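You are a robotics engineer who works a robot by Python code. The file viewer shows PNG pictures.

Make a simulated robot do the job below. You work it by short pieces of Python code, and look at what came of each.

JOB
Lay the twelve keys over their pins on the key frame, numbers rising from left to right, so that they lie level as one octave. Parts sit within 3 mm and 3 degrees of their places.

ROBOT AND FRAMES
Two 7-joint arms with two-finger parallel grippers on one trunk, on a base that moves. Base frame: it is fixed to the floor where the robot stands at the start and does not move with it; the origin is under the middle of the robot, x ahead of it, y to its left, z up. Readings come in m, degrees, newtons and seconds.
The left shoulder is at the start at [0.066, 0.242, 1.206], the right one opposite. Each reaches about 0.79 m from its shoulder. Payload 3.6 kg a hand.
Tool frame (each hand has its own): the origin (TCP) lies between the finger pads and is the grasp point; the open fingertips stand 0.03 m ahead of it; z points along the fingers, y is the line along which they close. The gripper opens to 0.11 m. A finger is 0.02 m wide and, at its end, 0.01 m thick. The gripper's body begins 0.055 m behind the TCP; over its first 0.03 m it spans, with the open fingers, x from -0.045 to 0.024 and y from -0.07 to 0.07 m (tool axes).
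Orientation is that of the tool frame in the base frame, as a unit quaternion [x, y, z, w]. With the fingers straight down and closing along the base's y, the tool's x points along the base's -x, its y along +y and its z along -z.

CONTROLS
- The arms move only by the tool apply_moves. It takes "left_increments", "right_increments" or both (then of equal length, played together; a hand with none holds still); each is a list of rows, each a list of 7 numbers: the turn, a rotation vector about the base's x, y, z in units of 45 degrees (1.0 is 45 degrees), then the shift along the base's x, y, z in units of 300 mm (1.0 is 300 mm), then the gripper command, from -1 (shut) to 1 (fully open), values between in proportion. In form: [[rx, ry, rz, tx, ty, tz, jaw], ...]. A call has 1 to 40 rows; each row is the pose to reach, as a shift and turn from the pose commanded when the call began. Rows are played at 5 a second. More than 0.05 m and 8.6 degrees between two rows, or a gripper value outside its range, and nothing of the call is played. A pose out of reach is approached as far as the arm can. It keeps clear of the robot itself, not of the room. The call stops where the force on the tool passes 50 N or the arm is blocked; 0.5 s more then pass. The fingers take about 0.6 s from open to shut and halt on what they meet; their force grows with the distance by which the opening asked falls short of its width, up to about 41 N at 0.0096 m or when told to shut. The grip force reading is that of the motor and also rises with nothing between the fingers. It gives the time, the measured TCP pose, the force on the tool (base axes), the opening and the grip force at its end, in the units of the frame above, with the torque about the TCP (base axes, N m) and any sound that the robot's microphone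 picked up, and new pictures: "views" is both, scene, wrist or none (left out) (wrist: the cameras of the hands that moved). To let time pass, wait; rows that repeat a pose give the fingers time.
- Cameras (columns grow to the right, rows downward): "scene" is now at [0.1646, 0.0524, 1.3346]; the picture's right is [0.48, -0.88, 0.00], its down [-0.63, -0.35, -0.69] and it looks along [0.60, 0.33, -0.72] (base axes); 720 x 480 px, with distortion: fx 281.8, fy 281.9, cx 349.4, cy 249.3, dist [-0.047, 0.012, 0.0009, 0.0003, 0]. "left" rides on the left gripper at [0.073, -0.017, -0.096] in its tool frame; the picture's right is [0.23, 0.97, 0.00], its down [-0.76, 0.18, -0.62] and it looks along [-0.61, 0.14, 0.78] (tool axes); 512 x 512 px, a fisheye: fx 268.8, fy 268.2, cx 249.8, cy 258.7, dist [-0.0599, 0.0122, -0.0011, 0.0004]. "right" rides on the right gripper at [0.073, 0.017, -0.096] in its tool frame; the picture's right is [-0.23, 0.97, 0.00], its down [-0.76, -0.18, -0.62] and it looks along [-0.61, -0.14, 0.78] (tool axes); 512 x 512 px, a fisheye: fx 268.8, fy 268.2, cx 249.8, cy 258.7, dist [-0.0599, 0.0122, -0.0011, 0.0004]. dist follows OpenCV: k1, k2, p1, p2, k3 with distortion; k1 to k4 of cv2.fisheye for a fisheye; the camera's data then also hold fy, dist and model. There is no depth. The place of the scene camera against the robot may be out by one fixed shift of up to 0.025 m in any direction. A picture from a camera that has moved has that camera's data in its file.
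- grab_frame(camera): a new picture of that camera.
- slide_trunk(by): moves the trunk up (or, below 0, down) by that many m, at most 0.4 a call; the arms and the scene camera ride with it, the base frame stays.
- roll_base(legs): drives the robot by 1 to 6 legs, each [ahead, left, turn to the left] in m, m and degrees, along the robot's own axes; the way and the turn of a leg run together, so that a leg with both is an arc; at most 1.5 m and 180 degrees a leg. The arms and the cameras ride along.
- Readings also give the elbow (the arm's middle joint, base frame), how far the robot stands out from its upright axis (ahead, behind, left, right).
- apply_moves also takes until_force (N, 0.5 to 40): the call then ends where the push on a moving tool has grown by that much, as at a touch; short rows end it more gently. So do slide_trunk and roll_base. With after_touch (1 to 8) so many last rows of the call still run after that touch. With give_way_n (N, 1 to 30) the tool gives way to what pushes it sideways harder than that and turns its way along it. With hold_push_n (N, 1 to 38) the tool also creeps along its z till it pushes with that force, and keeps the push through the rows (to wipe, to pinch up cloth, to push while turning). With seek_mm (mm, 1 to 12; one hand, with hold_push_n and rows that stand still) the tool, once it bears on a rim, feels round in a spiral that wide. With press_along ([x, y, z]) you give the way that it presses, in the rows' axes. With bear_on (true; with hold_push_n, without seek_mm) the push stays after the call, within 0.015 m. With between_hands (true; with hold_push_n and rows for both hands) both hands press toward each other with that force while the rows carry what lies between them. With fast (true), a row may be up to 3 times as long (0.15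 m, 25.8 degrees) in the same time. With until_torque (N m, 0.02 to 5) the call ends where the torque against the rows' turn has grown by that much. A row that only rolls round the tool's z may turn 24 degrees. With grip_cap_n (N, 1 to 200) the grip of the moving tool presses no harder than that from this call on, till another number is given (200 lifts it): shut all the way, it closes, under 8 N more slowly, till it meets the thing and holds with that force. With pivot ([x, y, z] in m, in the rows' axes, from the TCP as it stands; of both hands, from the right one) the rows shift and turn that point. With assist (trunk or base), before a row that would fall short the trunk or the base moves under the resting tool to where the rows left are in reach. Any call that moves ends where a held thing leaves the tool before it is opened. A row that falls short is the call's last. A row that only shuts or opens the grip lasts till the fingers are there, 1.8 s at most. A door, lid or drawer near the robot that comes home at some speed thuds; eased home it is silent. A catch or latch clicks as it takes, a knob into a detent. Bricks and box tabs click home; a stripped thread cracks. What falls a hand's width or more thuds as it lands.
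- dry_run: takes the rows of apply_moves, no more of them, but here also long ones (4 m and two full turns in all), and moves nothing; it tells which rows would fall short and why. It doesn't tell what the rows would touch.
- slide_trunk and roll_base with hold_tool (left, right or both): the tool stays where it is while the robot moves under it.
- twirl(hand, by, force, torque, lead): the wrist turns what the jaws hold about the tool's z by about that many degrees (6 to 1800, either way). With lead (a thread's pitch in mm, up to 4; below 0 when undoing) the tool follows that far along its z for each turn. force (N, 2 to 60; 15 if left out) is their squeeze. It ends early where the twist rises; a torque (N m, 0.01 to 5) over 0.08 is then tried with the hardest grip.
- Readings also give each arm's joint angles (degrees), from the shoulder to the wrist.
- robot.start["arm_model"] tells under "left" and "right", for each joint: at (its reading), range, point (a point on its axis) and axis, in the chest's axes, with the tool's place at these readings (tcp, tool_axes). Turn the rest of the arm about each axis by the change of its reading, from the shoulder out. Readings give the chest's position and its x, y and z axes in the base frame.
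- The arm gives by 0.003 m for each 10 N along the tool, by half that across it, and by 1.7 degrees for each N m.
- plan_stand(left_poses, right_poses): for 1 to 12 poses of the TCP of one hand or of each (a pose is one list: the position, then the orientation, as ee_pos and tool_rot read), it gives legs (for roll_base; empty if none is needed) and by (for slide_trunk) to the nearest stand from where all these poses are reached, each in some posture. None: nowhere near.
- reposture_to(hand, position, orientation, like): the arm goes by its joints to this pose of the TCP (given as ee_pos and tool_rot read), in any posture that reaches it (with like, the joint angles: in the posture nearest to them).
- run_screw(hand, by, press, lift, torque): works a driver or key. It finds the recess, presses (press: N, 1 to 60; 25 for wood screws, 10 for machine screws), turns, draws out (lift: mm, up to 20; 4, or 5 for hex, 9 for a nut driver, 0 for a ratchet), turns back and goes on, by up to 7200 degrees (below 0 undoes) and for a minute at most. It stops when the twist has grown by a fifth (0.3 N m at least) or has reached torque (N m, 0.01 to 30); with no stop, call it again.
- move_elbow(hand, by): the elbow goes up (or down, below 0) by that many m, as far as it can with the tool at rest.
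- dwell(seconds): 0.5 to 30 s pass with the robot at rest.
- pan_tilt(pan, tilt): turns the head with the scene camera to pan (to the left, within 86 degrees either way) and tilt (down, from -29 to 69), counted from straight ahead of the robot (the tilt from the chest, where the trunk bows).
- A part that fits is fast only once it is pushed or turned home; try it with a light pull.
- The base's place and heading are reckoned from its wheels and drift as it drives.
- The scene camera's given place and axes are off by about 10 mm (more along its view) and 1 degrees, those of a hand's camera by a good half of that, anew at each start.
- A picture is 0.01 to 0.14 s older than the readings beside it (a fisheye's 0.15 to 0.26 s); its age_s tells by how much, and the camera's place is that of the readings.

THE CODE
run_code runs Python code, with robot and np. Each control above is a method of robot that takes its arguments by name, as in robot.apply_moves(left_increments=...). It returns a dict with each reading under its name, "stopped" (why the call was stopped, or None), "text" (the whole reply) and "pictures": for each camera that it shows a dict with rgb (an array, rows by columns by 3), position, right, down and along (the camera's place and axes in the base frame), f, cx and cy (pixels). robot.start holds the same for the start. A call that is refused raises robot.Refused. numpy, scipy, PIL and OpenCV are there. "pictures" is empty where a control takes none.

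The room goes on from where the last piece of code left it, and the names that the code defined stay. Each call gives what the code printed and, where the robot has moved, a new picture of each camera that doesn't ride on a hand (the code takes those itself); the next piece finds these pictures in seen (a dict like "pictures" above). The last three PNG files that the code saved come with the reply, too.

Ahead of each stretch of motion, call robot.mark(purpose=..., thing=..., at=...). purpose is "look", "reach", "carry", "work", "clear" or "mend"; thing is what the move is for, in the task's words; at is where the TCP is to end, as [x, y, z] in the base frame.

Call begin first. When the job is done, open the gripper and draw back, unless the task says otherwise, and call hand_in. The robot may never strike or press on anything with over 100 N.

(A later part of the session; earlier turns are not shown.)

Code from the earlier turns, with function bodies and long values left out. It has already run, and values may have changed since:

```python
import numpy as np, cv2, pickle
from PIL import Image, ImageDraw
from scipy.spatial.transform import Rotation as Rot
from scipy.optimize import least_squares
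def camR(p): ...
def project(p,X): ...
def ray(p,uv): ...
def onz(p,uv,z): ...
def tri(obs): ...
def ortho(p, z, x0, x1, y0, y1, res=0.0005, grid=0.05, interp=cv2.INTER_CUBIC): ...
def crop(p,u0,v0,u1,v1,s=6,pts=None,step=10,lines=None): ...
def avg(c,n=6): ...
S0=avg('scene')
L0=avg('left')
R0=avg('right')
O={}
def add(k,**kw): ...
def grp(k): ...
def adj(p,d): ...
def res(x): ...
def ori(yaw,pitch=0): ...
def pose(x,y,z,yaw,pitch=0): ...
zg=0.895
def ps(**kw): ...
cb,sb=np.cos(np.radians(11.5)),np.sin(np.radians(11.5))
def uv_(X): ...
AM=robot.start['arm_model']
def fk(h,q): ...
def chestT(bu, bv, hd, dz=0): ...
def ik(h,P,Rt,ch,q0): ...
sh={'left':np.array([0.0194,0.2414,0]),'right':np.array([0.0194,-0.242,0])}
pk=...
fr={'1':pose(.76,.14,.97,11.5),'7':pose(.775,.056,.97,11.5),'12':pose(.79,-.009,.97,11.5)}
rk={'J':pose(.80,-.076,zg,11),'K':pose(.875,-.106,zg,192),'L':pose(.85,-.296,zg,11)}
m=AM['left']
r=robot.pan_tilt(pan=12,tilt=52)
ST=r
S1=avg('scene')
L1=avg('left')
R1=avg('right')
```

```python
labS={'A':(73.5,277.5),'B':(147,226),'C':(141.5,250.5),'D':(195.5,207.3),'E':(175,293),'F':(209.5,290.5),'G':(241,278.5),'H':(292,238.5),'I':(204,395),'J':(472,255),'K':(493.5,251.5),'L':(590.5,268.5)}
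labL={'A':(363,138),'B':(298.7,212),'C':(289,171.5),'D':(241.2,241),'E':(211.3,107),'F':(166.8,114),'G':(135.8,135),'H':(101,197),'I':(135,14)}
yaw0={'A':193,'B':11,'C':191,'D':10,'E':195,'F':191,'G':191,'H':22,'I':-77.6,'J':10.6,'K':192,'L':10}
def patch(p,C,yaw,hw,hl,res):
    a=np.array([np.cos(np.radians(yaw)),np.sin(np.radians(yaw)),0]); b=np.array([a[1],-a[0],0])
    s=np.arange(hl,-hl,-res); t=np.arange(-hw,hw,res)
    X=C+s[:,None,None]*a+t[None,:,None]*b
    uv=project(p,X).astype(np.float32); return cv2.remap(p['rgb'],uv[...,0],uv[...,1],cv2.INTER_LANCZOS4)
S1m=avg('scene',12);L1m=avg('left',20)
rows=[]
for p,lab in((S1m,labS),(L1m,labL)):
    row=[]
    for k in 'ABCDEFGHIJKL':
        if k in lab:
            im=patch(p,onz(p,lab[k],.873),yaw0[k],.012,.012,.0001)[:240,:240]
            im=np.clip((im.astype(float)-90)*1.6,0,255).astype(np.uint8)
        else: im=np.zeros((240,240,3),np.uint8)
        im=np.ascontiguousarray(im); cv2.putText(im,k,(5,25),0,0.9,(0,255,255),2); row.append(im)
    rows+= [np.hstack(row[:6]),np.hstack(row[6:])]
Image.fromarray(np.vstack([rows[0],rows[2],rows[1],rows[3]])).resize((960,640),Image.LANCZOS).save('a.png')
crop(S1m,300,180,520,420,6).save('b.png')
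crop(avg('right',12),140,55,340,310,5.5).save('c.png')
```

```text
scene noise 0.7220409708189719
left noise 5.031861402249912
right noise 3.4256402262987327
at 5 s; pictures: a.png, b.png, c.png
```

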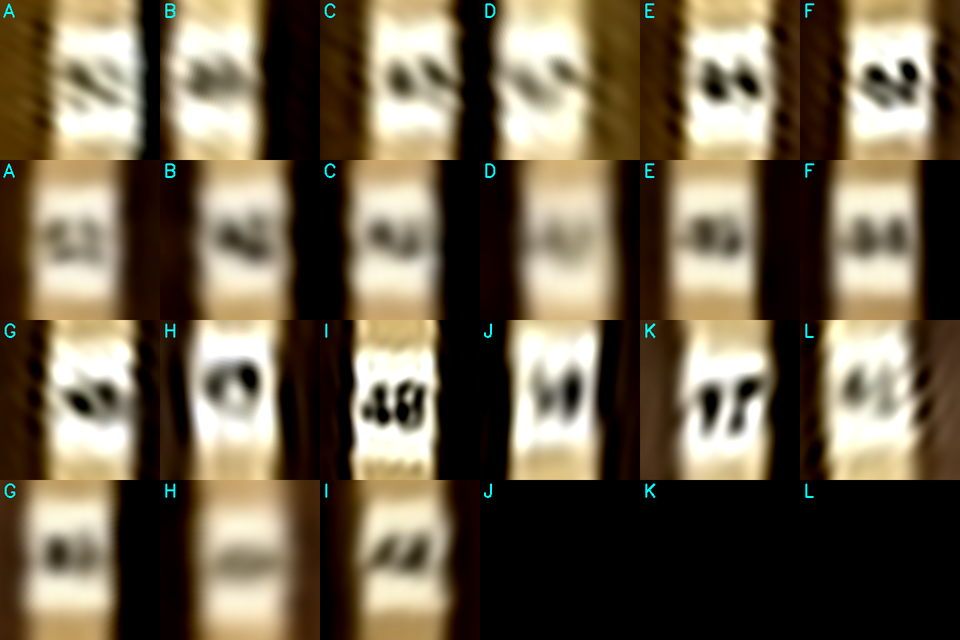

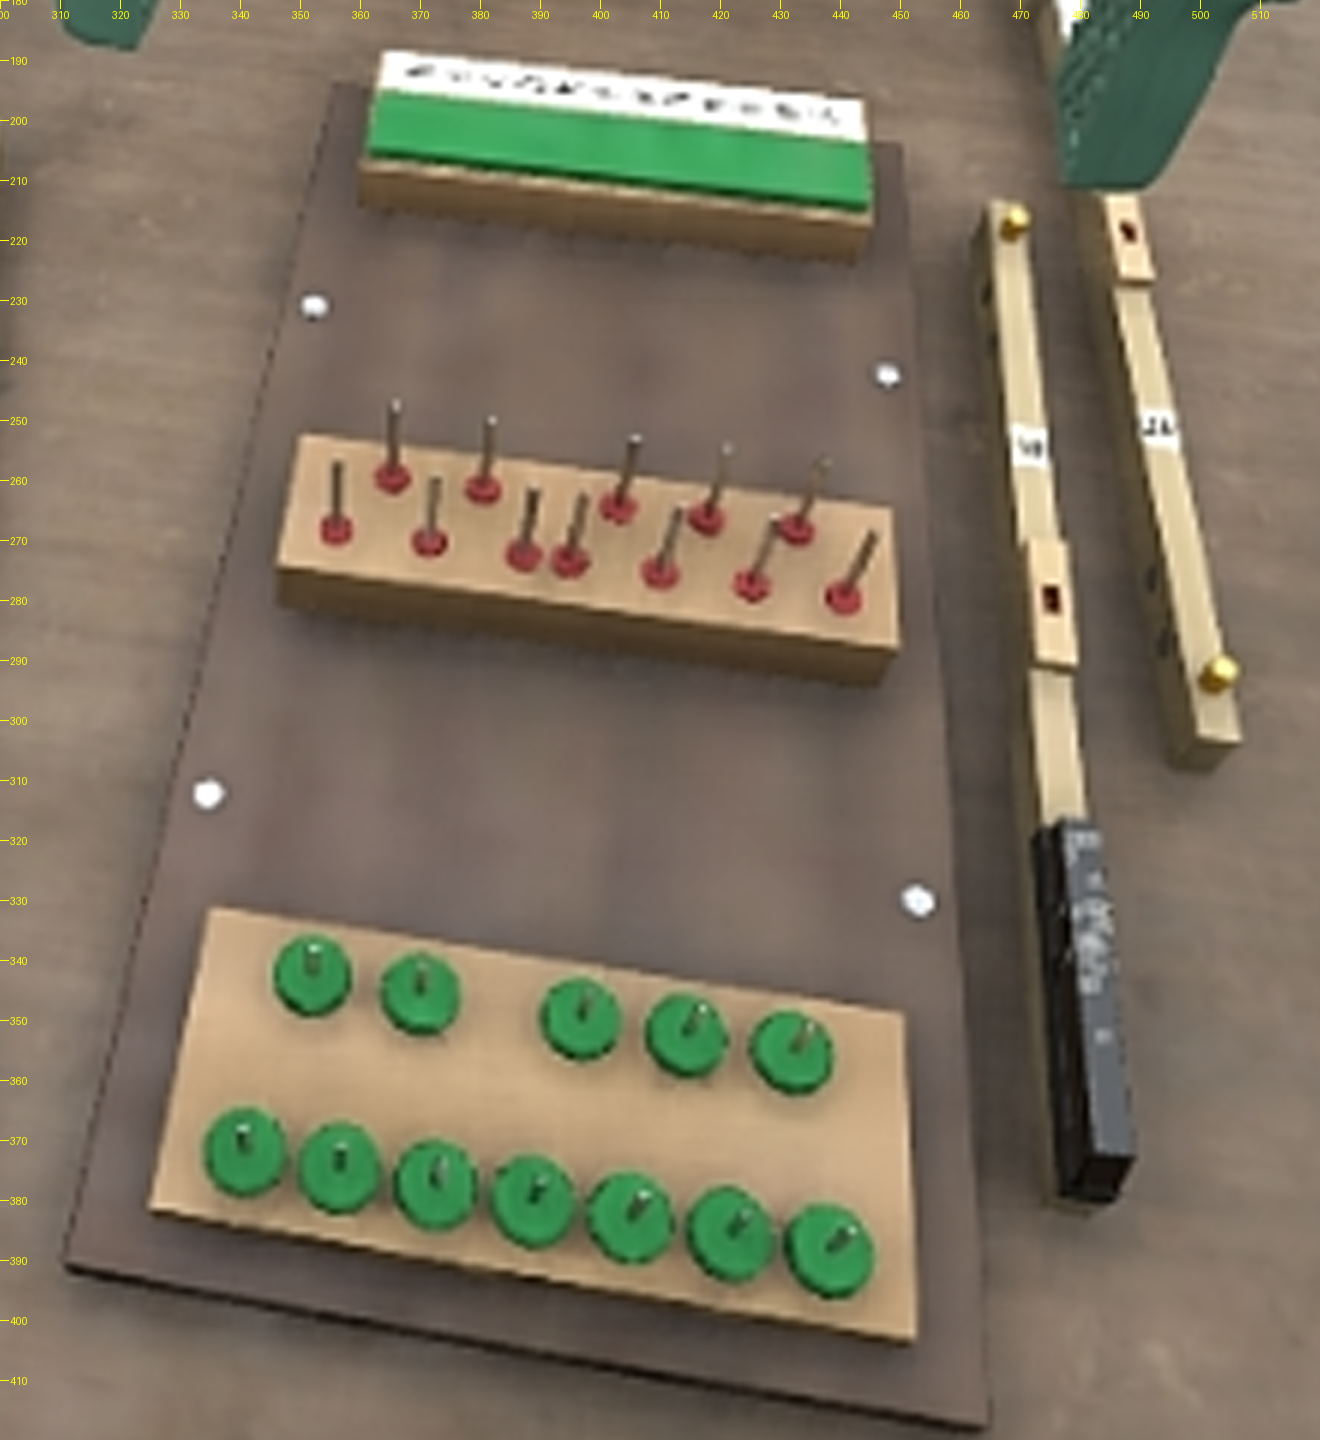

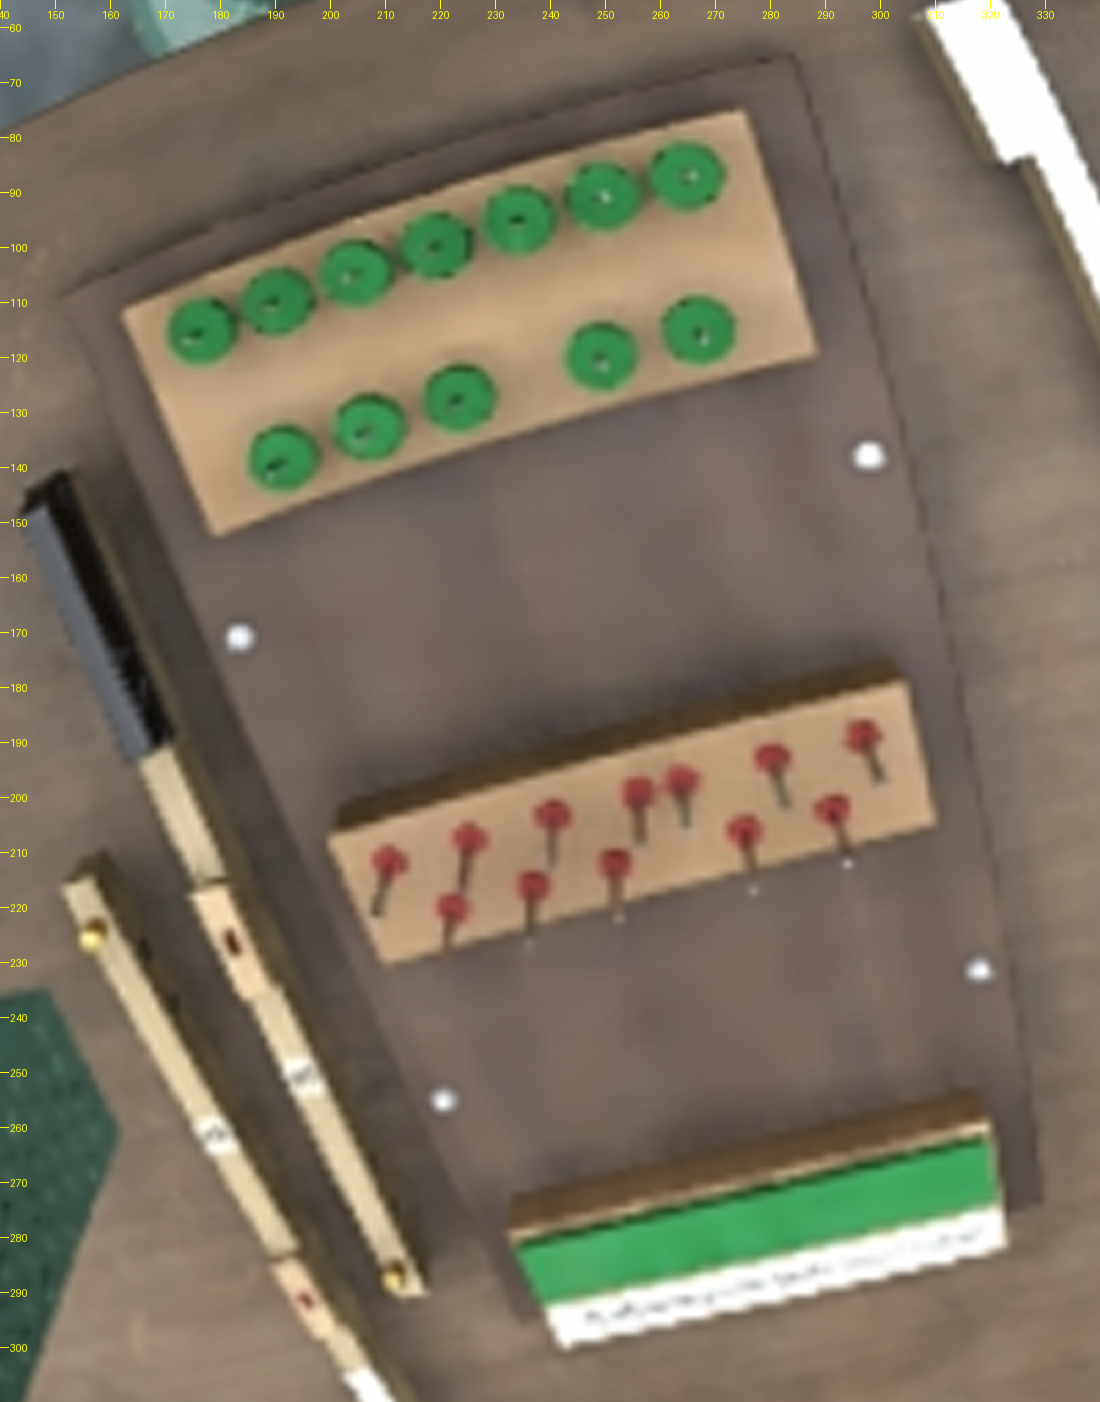

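```python
r=robot.grab_frame(camera='left'); print(r.keys()); print(r['text'])
for h,p,st in(('left',L0,robot.start),('right',R0,robot.start),('left',L1,ST),('right',R1,ST)):
    Rt=Rot.from_quat(st[h+'_tool_rot']).as_matrix()
    print(h,(Rt.T@(p['position']-np.array(st[h+'_ee_pos']))).round(4),(camR(p)@Rt).round(4).tolist(),p['position'])
print({k:v for k,v in S1.items() if k!='rgb'})
print(open('now.json').read()[:1500])
crop(L1m,0,0,220,300,5).save('a.png')
crop(L1m,190,0,410,300,5).save('b.png')
crop(S1m,0,160,320,430,4.5).save('c.png')
```

```text
dict_keys(['stopped', 'text', 'taken', 'pictures'])
taken
left [ 0.0717 -0.0168 -0.0944] [[0.2274, 0.9738, 0.0004], [-0.7628, 0.1784, -0.6215], [-0.6053, 0.141, 0.7834]] [0.3108 0.4368 1.2389]
right [ 0.0714  0.0166 -0.0954] [[-0.2265, 0.974, -0.0008], [-0.7611, -0.1775, -0.6239], [-0.6078, -0.1407, 0.7815]] [0.276  0.0446 1.3001]
left [ 0.0733 -0.0154 -0.0953] [[0.2273, 0.9738, 0.0007], [-0.7615, 0.1783, -0.6232], [-0.607, 0.1411, 0.7821]] [0.4925 0.4606 1.2393]
right [ 0.0717  0.0169 -0.0944] [[-0.2277, 0.9737, 0.0015], [-0.7613, -0.177, -0.6238], [-0.6071, -0.1432, 0.7816]] [0.5175 0.0664 1.3005]
{'position': array([0.4148, 0.0273, 1.3244]), 'right': array([ 3.519e-01, -9.360e-01,  1.000e-04]), 'down': array([-0.7374, -0.2773, -0.6159]), 'along': array([ 0.5765,  0.2167, -0.7878]), 'f': 281.8, 'cx': 349.4, 'cy': 249.3, 'fy': 281.9, 'dist': array([-0.047 ,  0.012 ,  0.0009,  0.0003,  0.    ]), 'model': 'radial', 'age_s': 0.048}
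{"scene": "pics/051_scene"}
at 5 s; pictures: a.png, b.png, c.png
```

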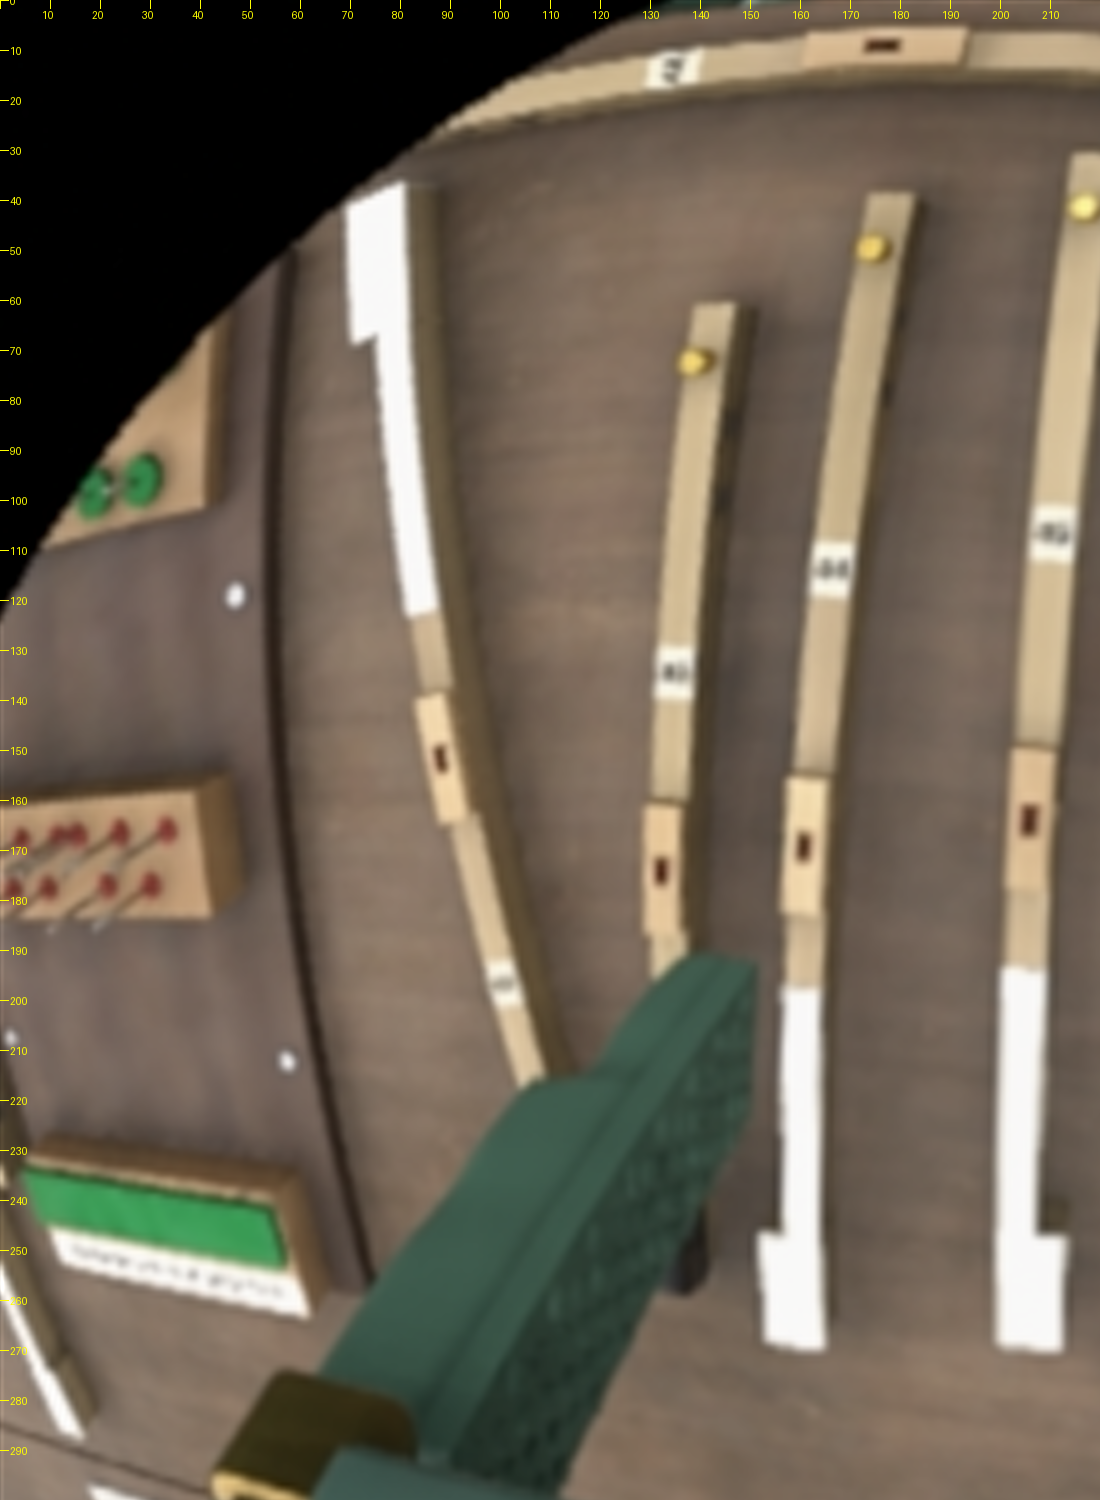

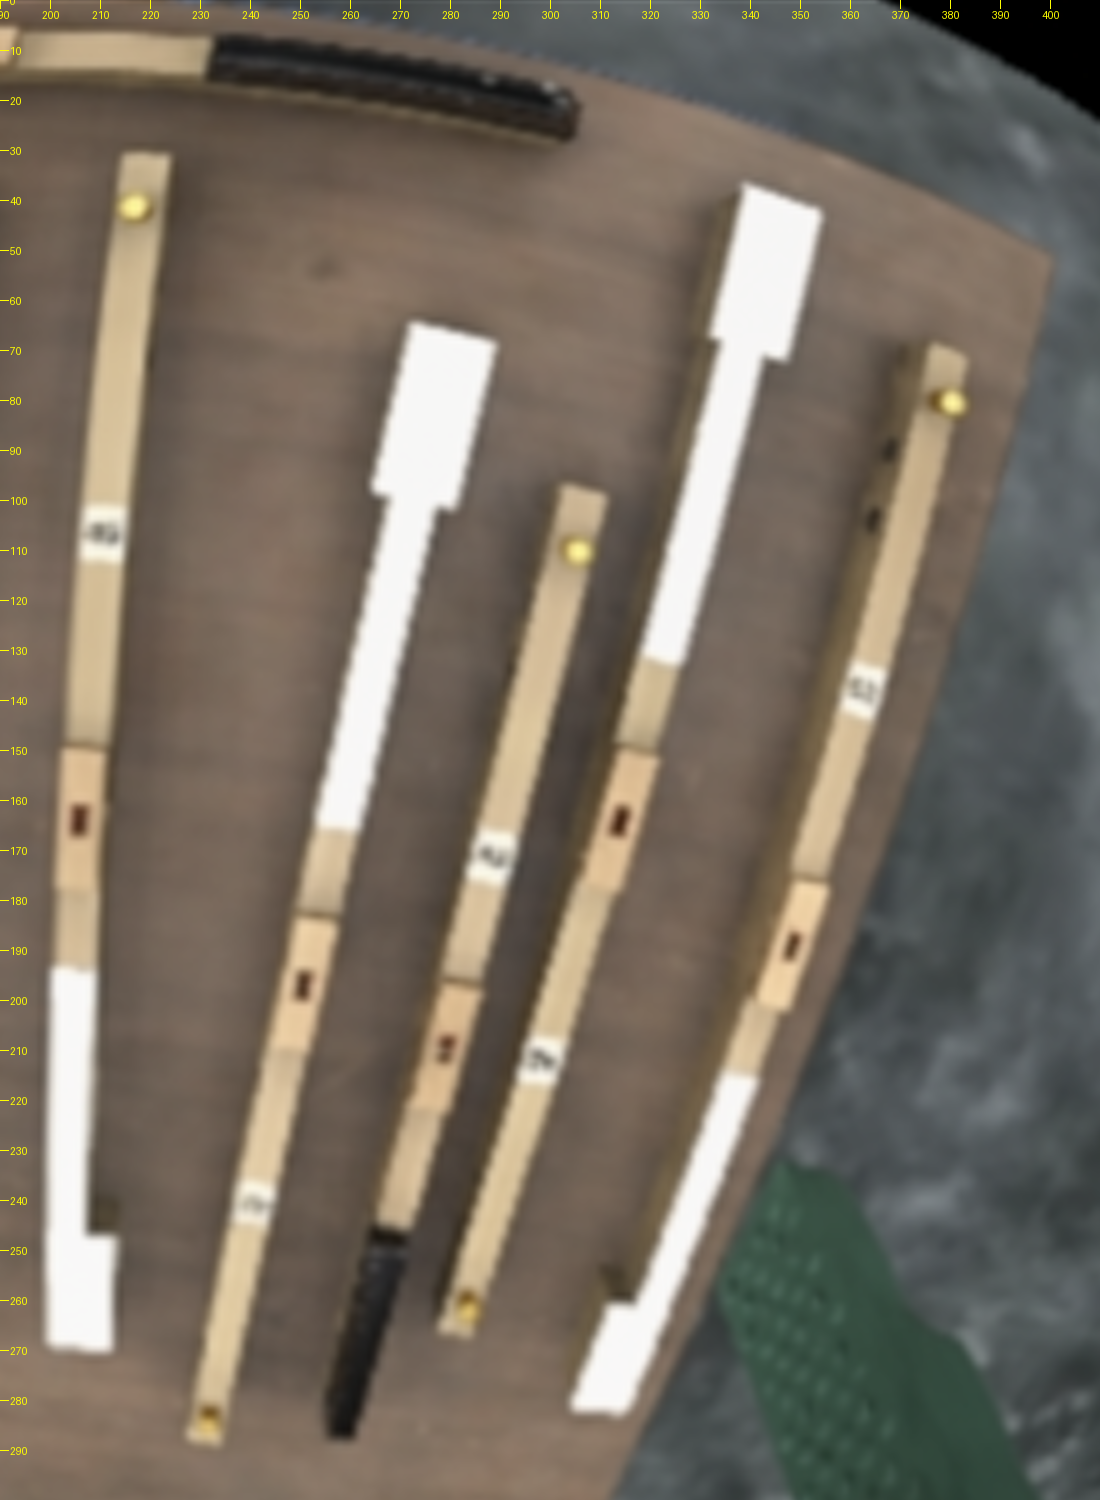

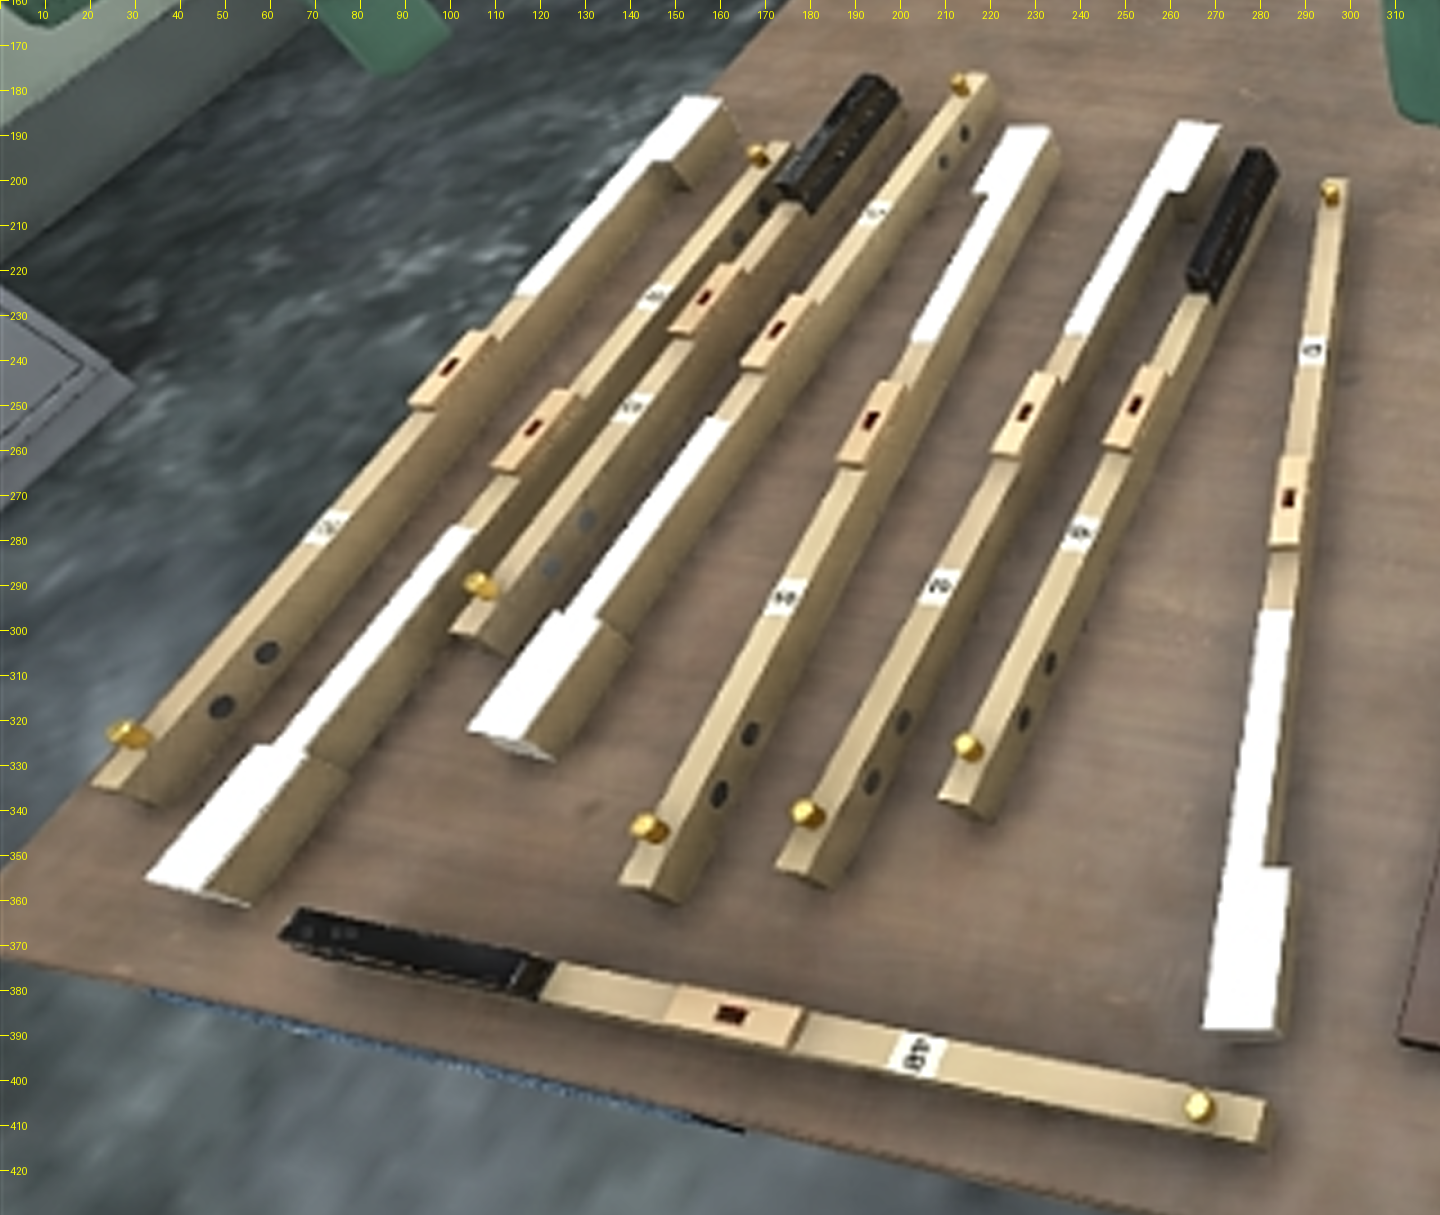

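```python
lib2=r'''
from scipy import ndimage as ndi
def score(rgb,kind):
    f=rgb.astype(float); R,G,B=f[...,0],f[...,1],f[...,2]
    if kind=='g': return (G-R)/(G+R+20)
    if kind=='r': return (R-G)/(R+G+20)
    if kind=='s': return B
    if kind=='m': return -G
def blob(p,X,kind,rad,win=1.45,res=None,it=3):
    """centroid of a blob, found in a top view round X"""
    X=np.array(X,float); res=res or rad/25
    for _ in range(it):
        t=np.arange(-rad*win,rad*win+1e-9,res); gx,gy=np.meshgrid(t,t,indexing='ij')
        W=X+np.stack([gx,gy,0*gx],-1); uv=project(p,W).astype(np.float32)
        if uv.min()<1 or uv[...,0].max()>p['rgb'].shape[1]-2 or uv[...,1].max()>p['rgb'].shape[0]-2: return None
        im=cv2.remap(p['rgb'].astype(np.float32),uv[...,0],uv[...,1],cv2.INTER_CUBIC)
        s=score(im,kind); rr=np.hypot(gx,gy)
        hi=np.percentile(s[rr<rad*.8],75 if kind in'gr' else 97); lo=np.percentile(s[(rr>rad*1.15)&(rr<rad*win)],35 if kind!='m' else 25)
        m=(s>(hi+lo)/2)&(rr<rad*(1.12 if kind=='g' else win))
        lab,n=ndi.label(m)
        if n==0: return None
        sc=[np.sum((lab==i+1)&(rr<rad*.8)) for i in range(n)]; m=lab==np.argmax(sc)+1
        h=cv2.convexHull(np.argwhere(m)[:,::-1].astype(np.int32)); mm=np.zeros(m.shape,np.uint8); cv2.fillConvexPoly(mm,h,1)
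        X=X+np.array([gx[mm>0].mean(),gy[mm>0].mean(),0])
    return project(p,X),np.sqrt(mm.sum()/np.pi)*res,hi-lo
def adjc(p,d):
    """camera with a mount error d (rotvec, shift) in its own axes"""
    q=dict(p); Rc=camR(p); Rn=(Rc.T@Rot.from_rotvec(d[:3]).as_matrix()).T
    q['right'],q['down'],q['along']=Rn; q['position']=np.asarray(p['position'])+Rc.T@d[3:6]; return q
def adjw(p,d):
    q=dict(p); Rm=Rot.from_rotvec(d[:3]).as_matrix()
    for n in('right','down','along'): q[n]=Rm@p[n]
    q['position']=p['position']+d[3:6]; return q
'''
open('/workdir/lib2.py','w').write(lib2); exec(lib2)
R1m=avg('right',12)
V={'S0':S0,'L0':L0,'R0':R0,'S1':S1m,'L1':L1m,'R1':R1m}
OB={}
for k,d in O.items():
    if k[-1]=='c' or k=='corner': continue
    for n,uv in d.items(): OB[(k,n+'0')]=uv
man={'S1':dict(Am=(99.8,241.4),Bm=(118.6,254.8),Cm=(156.6,226),Dm=(172.6,233),Em=(193.5,253.3),Fm=(227.8,251.5),Gm=(252.2,249.8),Hm=(286.3,270.6),Im=(162.5,385.5),Jm=(475.2,279.7),Km=(488,218.5),Lm=(605,295.5),
 g1=(340.7,371.8),g3=(356.5,374.5),g5=(372.5,377.3),g6=(388.7,380),g8=(405,382.8),g10=(421.6,385.5),g12=(438.2,388.3),g2=(352,342.3),g4=(370,345.4),g7=(396.6,349.7),g9=(414.3,352.4),g11=(432,355.2),
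 r1=(356,268.2),r3=(371.6,270.2),r5=(387.4,272.3),r6=(395,273.4),r8=(410,275.4),r10=(425.3,277.4),r12=(440.6,279.5),r2=(365.4,259.5),r4=(380.6,261.5),r7=(403.1,264.5),r9=(418,266.3),r11=(432.8,268.3),
 screw=(334.7,312.2),screw2=(453,330),screw3=(447.8,242.4),screw4=(352.3,231)),
'R1':dict(g1=(265,87),g3=(249.6,90.7),g5=(234.5,95),g6=(219.5,99.6),g8=(204.8,104.5),g10=(190.5,109.8),g12=(176.7,115.2),g2=(267,115),g4=(249.3,119.7),g7=(223.5,127.3),g9=(207.3,132.7),g11=(191.5,138.3),
 r1=(296.8,188.7),r3=(280.3,192.7),r5=(263.8,197),r6=(256,199),r8=(240.5,203.2),r10=(225.4,207.4),r12=(210.8,211.6),r2=(291.3,202),r4=(275.3,206),r7=(251.7,212),r9=(237,216),r11=(222.2,220),
 screw=(298,137.8),screw2=(183.5,171),screw3=(220.5,255),screw4=(318,231.4),Jm=(182.3,226.3),Km=(195.6,291.3),Hm=(364,162),Gm=(404,174),Fm=(422.7,165),Em=(447,155),Im=(401,37.5)),
'L1':dict(Am=(348.3,188.7),Bm=(314,164.2),Cm=(279,209.5),Dm=(250.6,197),Em=(205.8,164),Fm=(160.8,169.3),Gm=(132.3,174.2),Hm=(88.2,151.6),Im=(176.4,9),screw=(47.2,119),screw4=(57.5,212),g2=(28.6,96),r1=(33.6,166),r2=(30.2,177),r3=(24,166.5),r4=(21.5,177))}
for n,d in man.items():
    for k,uv in d.items(): OB[(k,n)]=uv
OB[('screw4','R0')]=(348.4,302.5)
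zz={'g':.8767,'r':.8896,'s':.8628,'m':.8776}; rad={'g':.011,'r':.005,'s':.004,'m':.005}
for (k,n),uv in list(OB.items()):
    g=grp(k)
    if g in 'gs':
        b=blob(V[n],onz(V[n],uv,zz[g]),g,rad[g])
        if b is not None and np.linalg.norm(b[0]-uv)<.8: OB[(k,n)]=b[0]
keys=sorted({k for k,n in OB}); G=['g','r','s','m']
def views(x):
    cs={}
    for n,p in V.items():
        i='SLR'.index(n[0]); q=adjc(p,x[6*i:6*i+6]); j=list(V).index(n)
        q=adjw(q,x[25+6*j:31+6*j])
        if n[1]=='0':
            Rz=Rot.from_euler('z',x[20]).as_matrix()
            for a in('right','down','along','position'): q[a]=Rz@q[a]
            q['position']=q['position']+[x[18],x[19],0]
        cs[n]=q
    return cs
byv={n:([keys.index(k) for k,m in OB if m==n],np.array([OB[(k,m)] for k,m in OB if m==n],float)) for n in V}
gi=np.array([G.index(grp(k)) for k in keys])
def res(x):
    cs=views(x); X=np.c_[x[61:].reshape(-1,2),x[21:25][gi]]
    r=[x[0:3]/np.radians(1),x[3:6]/.012,x[6:9]/np.radians(.5),x[9:12]/.004,x[12:15]/np.radians(.5),x[15:18]/.004,x[18:20]/.01,x[20:21]/.01,(x[25:61].reshape(6,6)/([.002]*3+[.001]*3)).ravel()]
    for n in V: r.append(((project(cs[n],X[byv[n][0]])-byv[n][1])/0.25).ravel())
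    return np.concatenate(r)
x0=np.r_[np.zeros(21),[zz[g] for g in G],np.zeros(36),np.concatenate([next(onz(V[n],OB[(k,n)],zz[grp(k)])[:2] for n in V if (k,n) in OB) for k in keys])]
s=least_squares(res,x0,x_scale=.01,loss='soft_l1'); x=s.x
print('rms px',np.sqrt(np.mean(s.fun[57:]**2))*.25)
C=np.linalg.inv(s.jac.T@s.jac); sd=np.sqrt(np.diag(C))
for i,n in enumerate('SLR'): print(n,np.degrees(x[6*i:6*i+3]).round(2),x[6*i+3:6*i+6].round(4),'sd',np.degrees(sd[6*i:6*i+3]).round(2),sd[6*i+3:6*i+6].round(4))
print('odo',x[18:20].round(4),np.degrees(x[20])); print(dict(zip(G,x[21:25].round(4))),sd[21:25].round(4))
P1=dict(zip(keys,np.c_[x[61:].reshape(-1,2),x[21:25][gi]])); CS=views(x); MNT={n:x[6*i:6*i+6].copy() for i,n in enumerate('SLR')}
d=P1['g1']-P1['g12']; fy=np.degrees(np.arctan2(d[1],d[0]))-90; print('frame yaw',fy,'span',np.linalg.norm(d))
Rf=Rot.from_euler('z',fy,degrees=True).as_matrix()
for k in keys: print(k,P1[k].round(4),(Rf.T@(P1[k]-P1['r1'])*1000).round(1))
```

```text
right noise 4.822342362604409
rms px 0.1060897032062479
S [-0.36 -0.75 -0.12] [ 0.0006 -0.0058  0.0141] sd [0.15 0.25 0.28] [0.0036 0.0033 0.0042]
L [-0.21  0.07  0.02] [ 0.0014 -0.0011 -0.0047] sd [0.19 0.26 0.28] [0.004  0.0032 0.0047]
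R [ 0.62 -0.22  0.48] [-0.0023  0.0004  0.003 ] sd [0.15 0.24 0.29] [0.0036 0.0031 0.0041]
odo [-0.005   0.0002] 0.00485519668843497
{'g': np.float64(0.8744), 'r': np.float64(0.8864), 's': np.float64(0.8613), 'm': np.float64(0.8757)} [0.0069 0.0068 0.0071 0.0069]
frame yaw 11.590163371999125 span 0.14294236422339723
Am [0.576  0.6588 0.8757] [-13.6 544.7 -10.7]
Bm [0.5644 0.5898 0.8757] [-38.8 479.3 -10.7]
Cm [0.6539 0.5742 0.8757] [ 45.8 446.2 -10.7]
Dm [0.6504 0.5254 0.8757] [ 32.5 399.1 -10.7]
Em [0.6233 0.4459 0.8757] [-10.  326.6 -10.7]
Fm [0.652  0.3828 0.8757] [  5.4 259.1 -10.7]
Gm [0.6731 0.3387 0.8757] [ 17.3 211.6 -10.7]
Hm [0.6539 0.2507 0.8757] [-19.3 129.2 -10.7]
Im [0.4085 0.325  0.8757] [-244.7  251.3  -10.7]
Jm [ 0.7592 -0.0831  0.8757] [  16.9 -218.9  -10.7]
Km [ 0.9289 -0.0932  0.8757] [ 181.  -263.   -10.7]
Lm [ 0.8083 -0.3074  0.8757] [  19.9 -448.5  -10.7]
g1 [0.5238 0.0869 0.8744] [-179.6   -5.1  -12. ]
g10 [ 0.5478 -0.03    0.8744] [-179.5 -124.4  -12. ]
g11 [ 0.5964 -0.0355  0.8744] [-133.1 -139.6  -12. ]
g12 [ 0.5525 -0.0532  0.8744] [-179.6 -148.1  -12. ]
g2 [0.5713 0.0871 0.8744] [-133.   -14.5  -12. ]
g3 [0.5285 0.0638 0.8744] [-179.7  -28.7  -12. ]
g4 [0.577  0.059  0.8744] [-133.1  -43.1  -12. ]
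g5 [0.5333 0.0403 0.8744] [-179.6  -52.7  -12. ]
g6 [0.5381 0.0168 0.8744] [-179.6  -76.6  -12. ]
g7 [0.5855 0.0178 0.8744] [-133.   -85.2  -12. ]
g8 [ 0.543  -0.0065  0.8744] [-179.6 -100.4  -12. ]
g9 [ 0.591  -0.0089  0.8744] [-133.  -112.4  -12. ]
r1 [0.6987 0.128  0.8864] [0. 0. 0.]
r10 [0.7241 0.0048 0.8864] [   0.2 -125.7    0. ]
r11 [ 0.7484 -0.0042  0.8864] [  22.1 -139.5    0. ]
r12 [ 0.7294 -0.0218  0.8864] [   0.  -152.9    0. ]
r2 [0.7233 0.1182 0.8864] [ 22.2 -14.5   0. ]
r3 [0.7046 0.0998 0.8864] [  0.2 -28.8   0. ]
r4 [0.729  0.0904 0.8864] [ 22.1 -42.9   0. ]
r5 [0.7104 0.0717 0.8864] [  0.1 -57.5   0. ]
r6 [0.713  0.0582 0.8864] [ -0.  -71.2   0. ]
r7 [0.7374 0.0491 0.8864] [ 22. -85.   0.]
r8 [0.7186 0.0315 0.8864] [  0.1 -98.5   0. ]
r9 [0.7432 0.0224 0.8864] [  22.3 -112.3    0. ]
screw [0.6147 0.1361 0.8613] [-80.6  24.9 -25.1]
screw2 [ 0.6555 -0.0623  0.8613] [ -80.6 -177.8  -25.1]
screw3 [ 0.8432 -0.0237  0.8613] [ 111.1 -177.6  -25.1]
screw4 [0.8028 0.1744 0.8613] [111.3  24.6 -25.1]
at 5 s; pictures: none, as the robot has not moved
```

```python
def strip(p,M,yaw,z,s0=-.23,s1=.22,hw=.025,res=.0003,ticks=True):
    a=np.array([np.cos(np.radians(yaw)),np.sin(np.radians(yaw)),0]); b=np.array([-a[1],a[0],0])
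    s=np.arange(s0,s1,res); t=np.arange(hw,-hw,-res)
    X=np.r_[M[:2],z]+s[None,:,None]*a+t[:,None,None]*b
    uv=project(p,X).astype(np.float32); im=cv2.remap(p['rgb'],uv[...,0],uv[...,1],cv2.INTER_CUBIC)
    if ticks:
        for v in np.arange(np.ceil(s0*100)*10,s1*1000,10):
            u=int(round((v/1000-s0)/res)); cv2.line(im,(u,0),(u,7),(255,255,0),1)
            if v%20==0: cv2.putText(im,str(int(v)),(u-12,19),0,.35,(255,255,0),1)
            im[int(round(hw/res)),min(u,im.shape[1]-1)]=(255,0,255)
    return im
KY={'A':192.7,'B':11.1,'C':191.2,'D':10.2,'E':195.2,'F':191.1,'G':190.8,'H':22.3,'I':-77.6,'J':10.6,'K':192.3,'L':12}
ims=[strip(CS[n],P1[k+'m'],KY[k],.8725) for k,n in[('H','S1'),('H','R1'),('E','L1'),('D','L1'),('C','L1'),('I','S1'),('J','R1'),('L','S1')]]
Image.fromarray(np.vstack(ims)).save('a.png')
# pin heights from the scene pictures
def height(p,B,uv):
    f=lambda h: project(p,B+[0,0,h[0]])-uv
    s=least_squares(f,[.02]); return round(s.x[0]*1000,1),s.fun.round(1)
for k,uv in dict(r1=(356.2,256.5),r2=(366,246.8),r12=(445.7,268.6),r7=(405.8,252.5)).items(): print(k,height(CS['S1'],P1[k],uv))
for k,uv in dict(r12=(511,227.5),r3=(452.2,216),r11=(503,220),g12=(508.6,301.8),g10=(494.6,299),g1=(429.6,283.2),g11=(502.3,280.7),g2=(436.8,266)).items(): print(k,height(CS['S0'],P1[k],uv))
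for k,uv in dict(g12=(234.8,249.5),g1=(307.3,222.3),r12=(270,317.8),r2=(332,304)).items(): print(k,height(CS['R0'],P1[k],uv))
# key height: top and bottom of the back end of E and F, and of J
for nm,p,top,bot in[('E',CS['S0'],(277.8,265.5),(278.3,271)),('F',CS['S0'],(303.3,266.2),(303.6,271.8)),('K',CS['S1'],(506.6,303.4),(501.7,308.3)),('D',CS['S1'],(113.3,324.5),(122.6,328.8))]:
    print(nm,height(p,onz(p,top,.8725),bot))
for n,ob in {'backrail felt L':[(CS['S1'],(361.3,205.3)),(CS['R1'],(319,261.8)),(CS['L1'],(54,240.5))],'strip':[(CS['S1'],(363.8,188.5)),(CS['R1'],(323.2,281.5)),(CS['L1'],(62,263.3))],'balrail':[(CS['S1'],(350,252.5)),(CS['R1'],(310,204.5)),(CS['L1'],(42.5,183.3))],'frontrail':[(CS['S1'],(335,331.3)),(CS['R1'],(288.4,119.2)),(CS['L1'],(41.3,101.3))]}.items():
    X,e=tri(ob); print(n,(Rf.T@(X-P1['r1'])*1000).round(1),e)
```

```text
r1 (np.float64(36.4), array([-0.1, -0. ]))
r2 (np.float64(38.6), array([0.2, 0. ]))
r12 (np.float64(35.2), array([0.1, 0. ]))
r7 (np.float64(36.8), array([0.3, 0.1]))
r12 (np.float64(35.7), array([-0.2, -0.1]))
r3 (np.float64(35.5), array([0., 0.]))
r11 (np.float64(34.2), array([0.5, 0.2]))
g12 (np.float64(20.6), array([0., 0.]))
g10 (np.float64(18.8), array([0.1, 0.1]))
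g1 (np.float64(19.5), array([-0.2, -0.1]))
g11 (np.float64(20.8), array([0.3, 0.2]))
g2 (np.float64(20.2), array([0.2, 0.1]))
g12 (np.float64(19.0), array([0.2, 0. ]))
g1 (np.float64(20.5), array([ 0.2, -0.1]))
r12 (np.float64(36.2), array([ 0.1, -0. ]))
r2 (np.float64(34.9), array([ 0.2, -0.1]))
E (np.float64(-17.4), array([ 1.1, -0.3]))
F (np.float64(-18.3), array([ 0.8, -0.2]))
K (np.float64(-19.8), array([0.1, 0.1]))
D (np.float64(-23.2), array([-0.6,  0.9]))
backrail felt L [167.4  13.7  -1.8] [array([0. , 0.1]), array([-0. , -0.4]), array([-0.1,  0.5])]
strip [228.6  16.3  -4.2] [array([ 0.1, -0.4]), array([-0. , -0.1]), array([ 0.1, -0.3])]
balrail [36.4 16.8 -2.8] [array([ 0.1, -0.2]), array([ 0.1, -0.1]), array([ 0.1, -0.1])]
frontrail [-117.1   16.5  -17.6] [array([ 0., -0.]), array([0. , 0.1]), array([ 0. , -0.1])]
at 5 s; pictures: a.png
```

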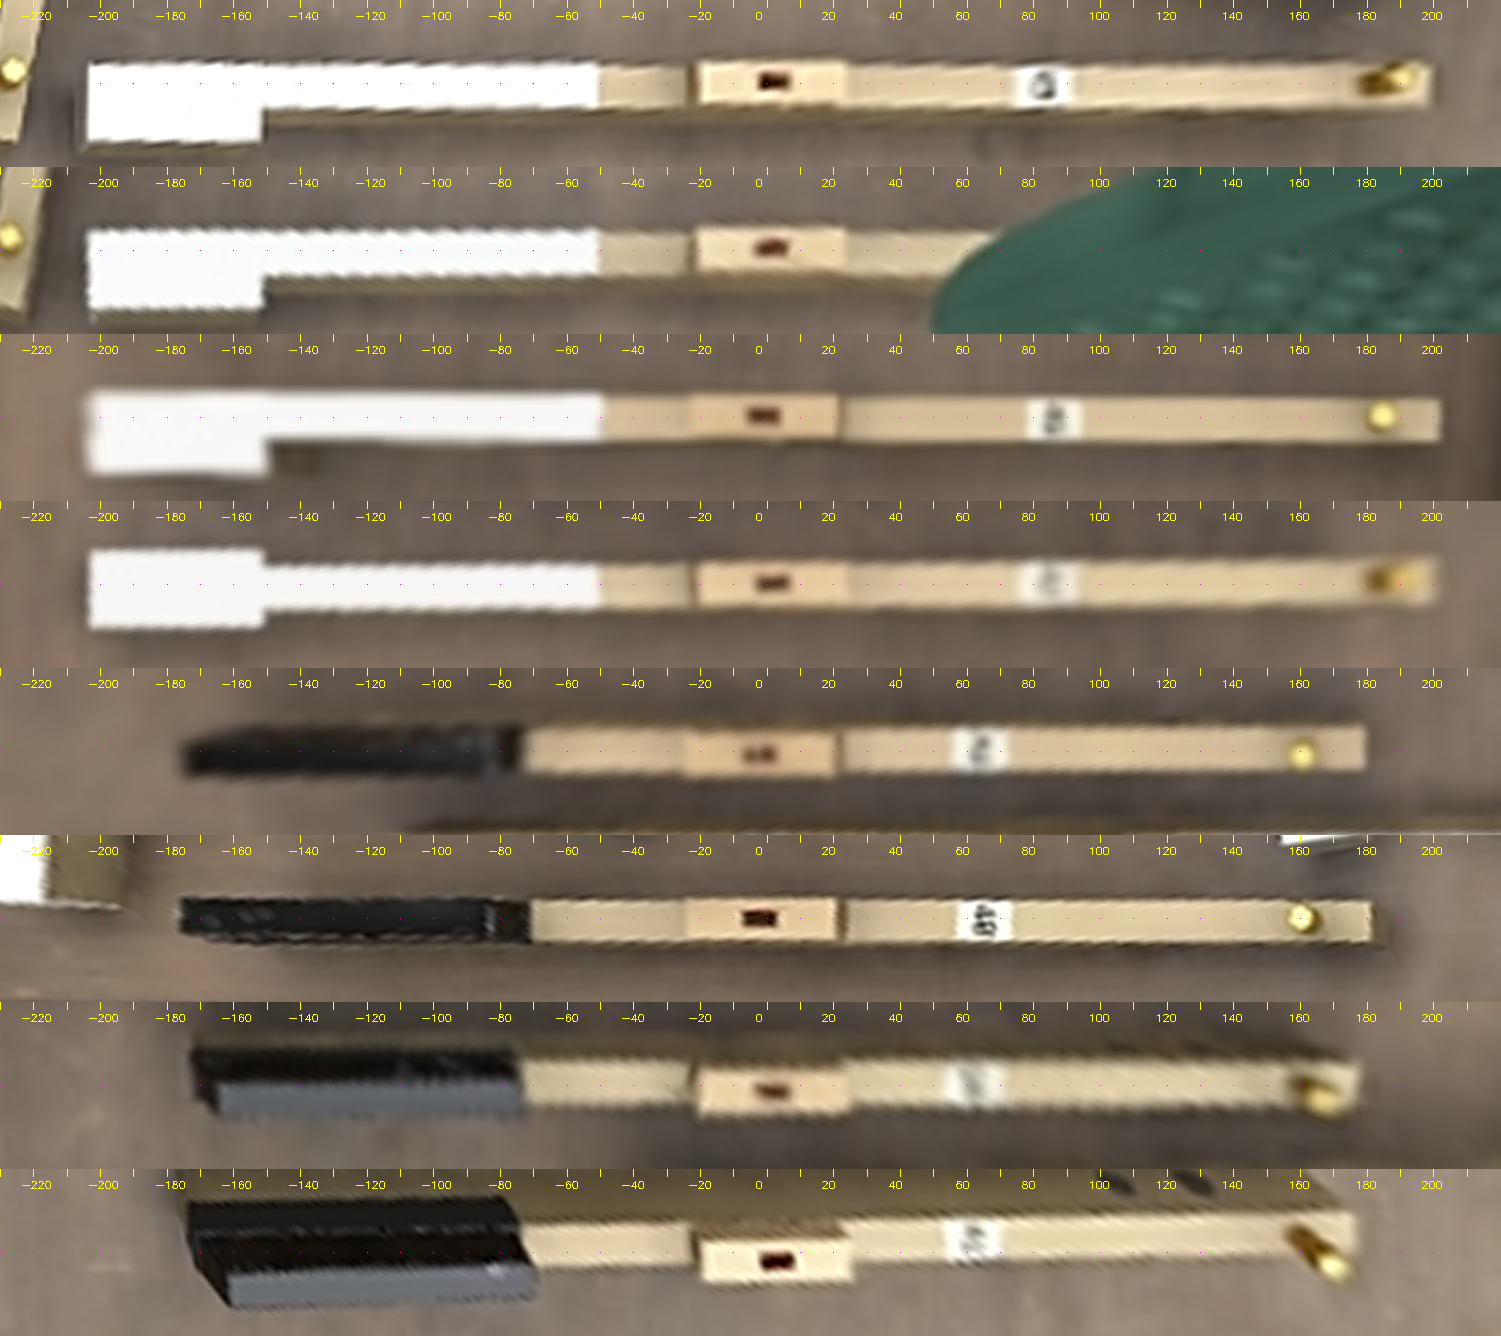

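```python
lib3=r'''
from scipy.interpolate import PchipInterpolator
Rdown=Rot.from_quat([0,1,0,0])
def ori(yaw,pitch=0,roll=0):
    # pitch>0: the side away from the hand camera goes up (key nose down)
    return Rot.from_euler('z',yaw,degrees=True)*Rot.from_euler('y',-pitch,degrees=True)*Rot.from_euler('x',roll,degrees=True)*Rdown
def ypr(R):
    e=(R*Rdown.inv()).as_euler('ZYX',degrees=True); return np.array([e[0],-e[1],e[2]])
def jaw(w): return float(np.clip(w/0.055-1,-1,1))
def dense(c0,wps,blend=0.04):
    """c0, wps: [x,y,z,yaw,pitch,roll,opening]; a polyline with rounded corners"""
    P=np.array([c0]+list(wps),float)
    def dist(a,b): return max(np.linalg.norm(a[:3]-b[:3]),np.linalg.norm(a[3:6]-b[3:6])*0.045/8.2,1e-5)
    out=[P[0]]
    for i in range(1,len(P)):
        if i<len(P)-1:
            d0,d1=dist(P[i-1],P[i]),dist(P[i],P[i+1]); b0=min(blend,d0*.45); b1=min(blend,d1*.45)
            A=P[i]+(P[i-1]-P[i])*b0/d0; B=P[i]+(P[i+1]-P[i])*b1/d1
            out+=list(np.linspace(out[-1],A,30)[1:])
            out+=[(1-t)**2*A+2*t*(1-t)*P[i]+t*t*B for t in np.linspace(0,1,20)[1:]]
        else: out+=list(np.linspace(out[-1],P[i],30)[1:])
    out=np.array(out); s=np.r_[0,np.cumsum([max(np.linalg.norm(a[:3]-b[:3]),np.linalg.norm(a[3:6]-b[3:6])*0.045/8.2,1e-8) for a,b in zip(out[:-1],out[1:])])]
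    return out,s
def prof(n,ramp=3):
    v=np.array([min(1,(i+.6)/ramp,(n-1-i+.4)/ramp) for i in range(n)]); return np.cumsum(v)/v.sum()
def nrows(L,step):
    n=1
    while np.max(np.diff(np.r_[0,prof(n)]))*L>step+1e-9: n+=1
    return n
def mkrows(c0,wps,n,blend=0.04):
    out,s=dense(c0,wps,blend); q=np.array([np.interp(prof(n)*s[-1],s,out[:,j]) for j in range(7)]).T
    R0_=ori(*c0[3:6]); rows=[]; last=np.zeros(3)
    for c in q:
        rv=(ori(*c[3:6])*R0_.inv()).as_rotvec(); a=np.linalg.norm(rv)
        if a>1e-6:
            alt=rv*(1-2*np.pi/a)
            if np.linalg.norm(alt-last)<np.linalg.norm(rv-last): rv=alt
        last=rv
        rows.append([float(v) for v in np.r_[rv/np.radians(45),(c[:3]-c0[:3])/.3,jaw(c[6])]])
    return rows
def plan(left=None,right=None,step=0.045,n=None,blend=0.04):
    W={h:w for h,w in(('left',left),('right',right)) if w is not None}
    if n is None: n=max(nrows(dense(CMD[h],w,blend)[1][-1],step) for h,w in W.items())
    return {h+'_increments':mkrows(CMD[h],w,n,blend) for h,w in W.items()},W
def show(r,hands=('left','right')):
    print('t',r['time'],'stopped',r['stopped'],'chest',r['chest position'])
    for h in hands:
        print(' ',h,'pos',r[h+'_ee_pos'],'ypr',ypr(Rot.from_quat(r[h+'_tool_rot'])).round(2),'cmd',CMD[h].round(4).tolist(),'F',r[h+'_force'],'T',r[h+'_ft_torque'],'gap',r[h+'_finger_gap'],'grip',r[h+'_grasp_force'],'q',r[h+'_joint angles'])
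    known=('time','left_','right_','trunk travel','robot x','stands out','chest','head pan')
    for l in r['text'].split('\n'):
        if not l.startswith(known): print('  >',l)
def go(left=None,right=None,step=0.045,n=None,blend=0.04,hold=0,**kw):
    global ST
    rows,W=plan(left,right,step,n,blend)
    for k in rows: rows[k]+= [rows[k][-1]]*hold
    r=robot.apply_moves(**rows,**kw); ST=r
    for h,w in W.items(): CMD[h]=np.array(w[-1],float)
    LOG.append((W,kw,{k:v for k,v in r.items() if k!='pictures'}))
    show(r,W); return r
def dry(left=None,right=None,step=0.045,n=None,blend=0.04):
    rows,W=plan(left,right,step,n,blend); r=robot.dry_run(**rows); print(len(list(rows.values())[0]),'rows:',r['text']); return r
def snap(c,n=6):
    ps=[robot.grab_frame(camera=c)['pictures'][c] for i in range(n)]
    p=dict(ps[-1]); p['rgb']=np.round(np.mean([q['rgb'].astype(float) for q in ps],0)).astype(np.uint8)
    p['st']={k:v for k,v in ST.items() if k not in('pictures','text')}; p['cam']=c
    if c in CMD: p['cmd']=CMD[c].copy()
    PICS.append(p); p['id']=len(PICS)-1
    return p
def big(p,name,s=2):
    im=Image.fromarray(p['rgb']); im.resize((im.width*s,im.height*s),Image.LANCZOS).save(name)
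'''
open('/workdir/lib3.py','w').write(lib3); exec(lib3)
LOG=[];PICS=[]
CMD={h:np.r_[ST[h+'_ee_pos'],8.55,0,0,.11] for h in('left','right')}
def gp(k,s,z,w,M=None):
    M=P1[k+'m'] if M is None else M
    return [M[0]+s*np.cos(np.radians(KY[k])),M[1]+s*np.sin(np.radians(KY[k])),z,KY[k],0,0,w]
print(gp('H',.058,.9,.03),gp('L',.036,.9,.03))
dry(left=[gp('H',.058,1.04,.06),gp('H',.058,.896,.03)],right=[gp('L',.036,1.06,.06),gp('L',.036,.896,.03)])
```

```text
[np.float64(0.7075310018156404), np.float64(0.27270142059581615), 0.9, 22.3, 0, 0, 0.03] [np.float64(0.843554251347154), np.float64(-0.29987160731927565), 0.9, 12, 0, 0, 0.03]
17 rows: every row is in reach
at 5 s; pictures: scene
```

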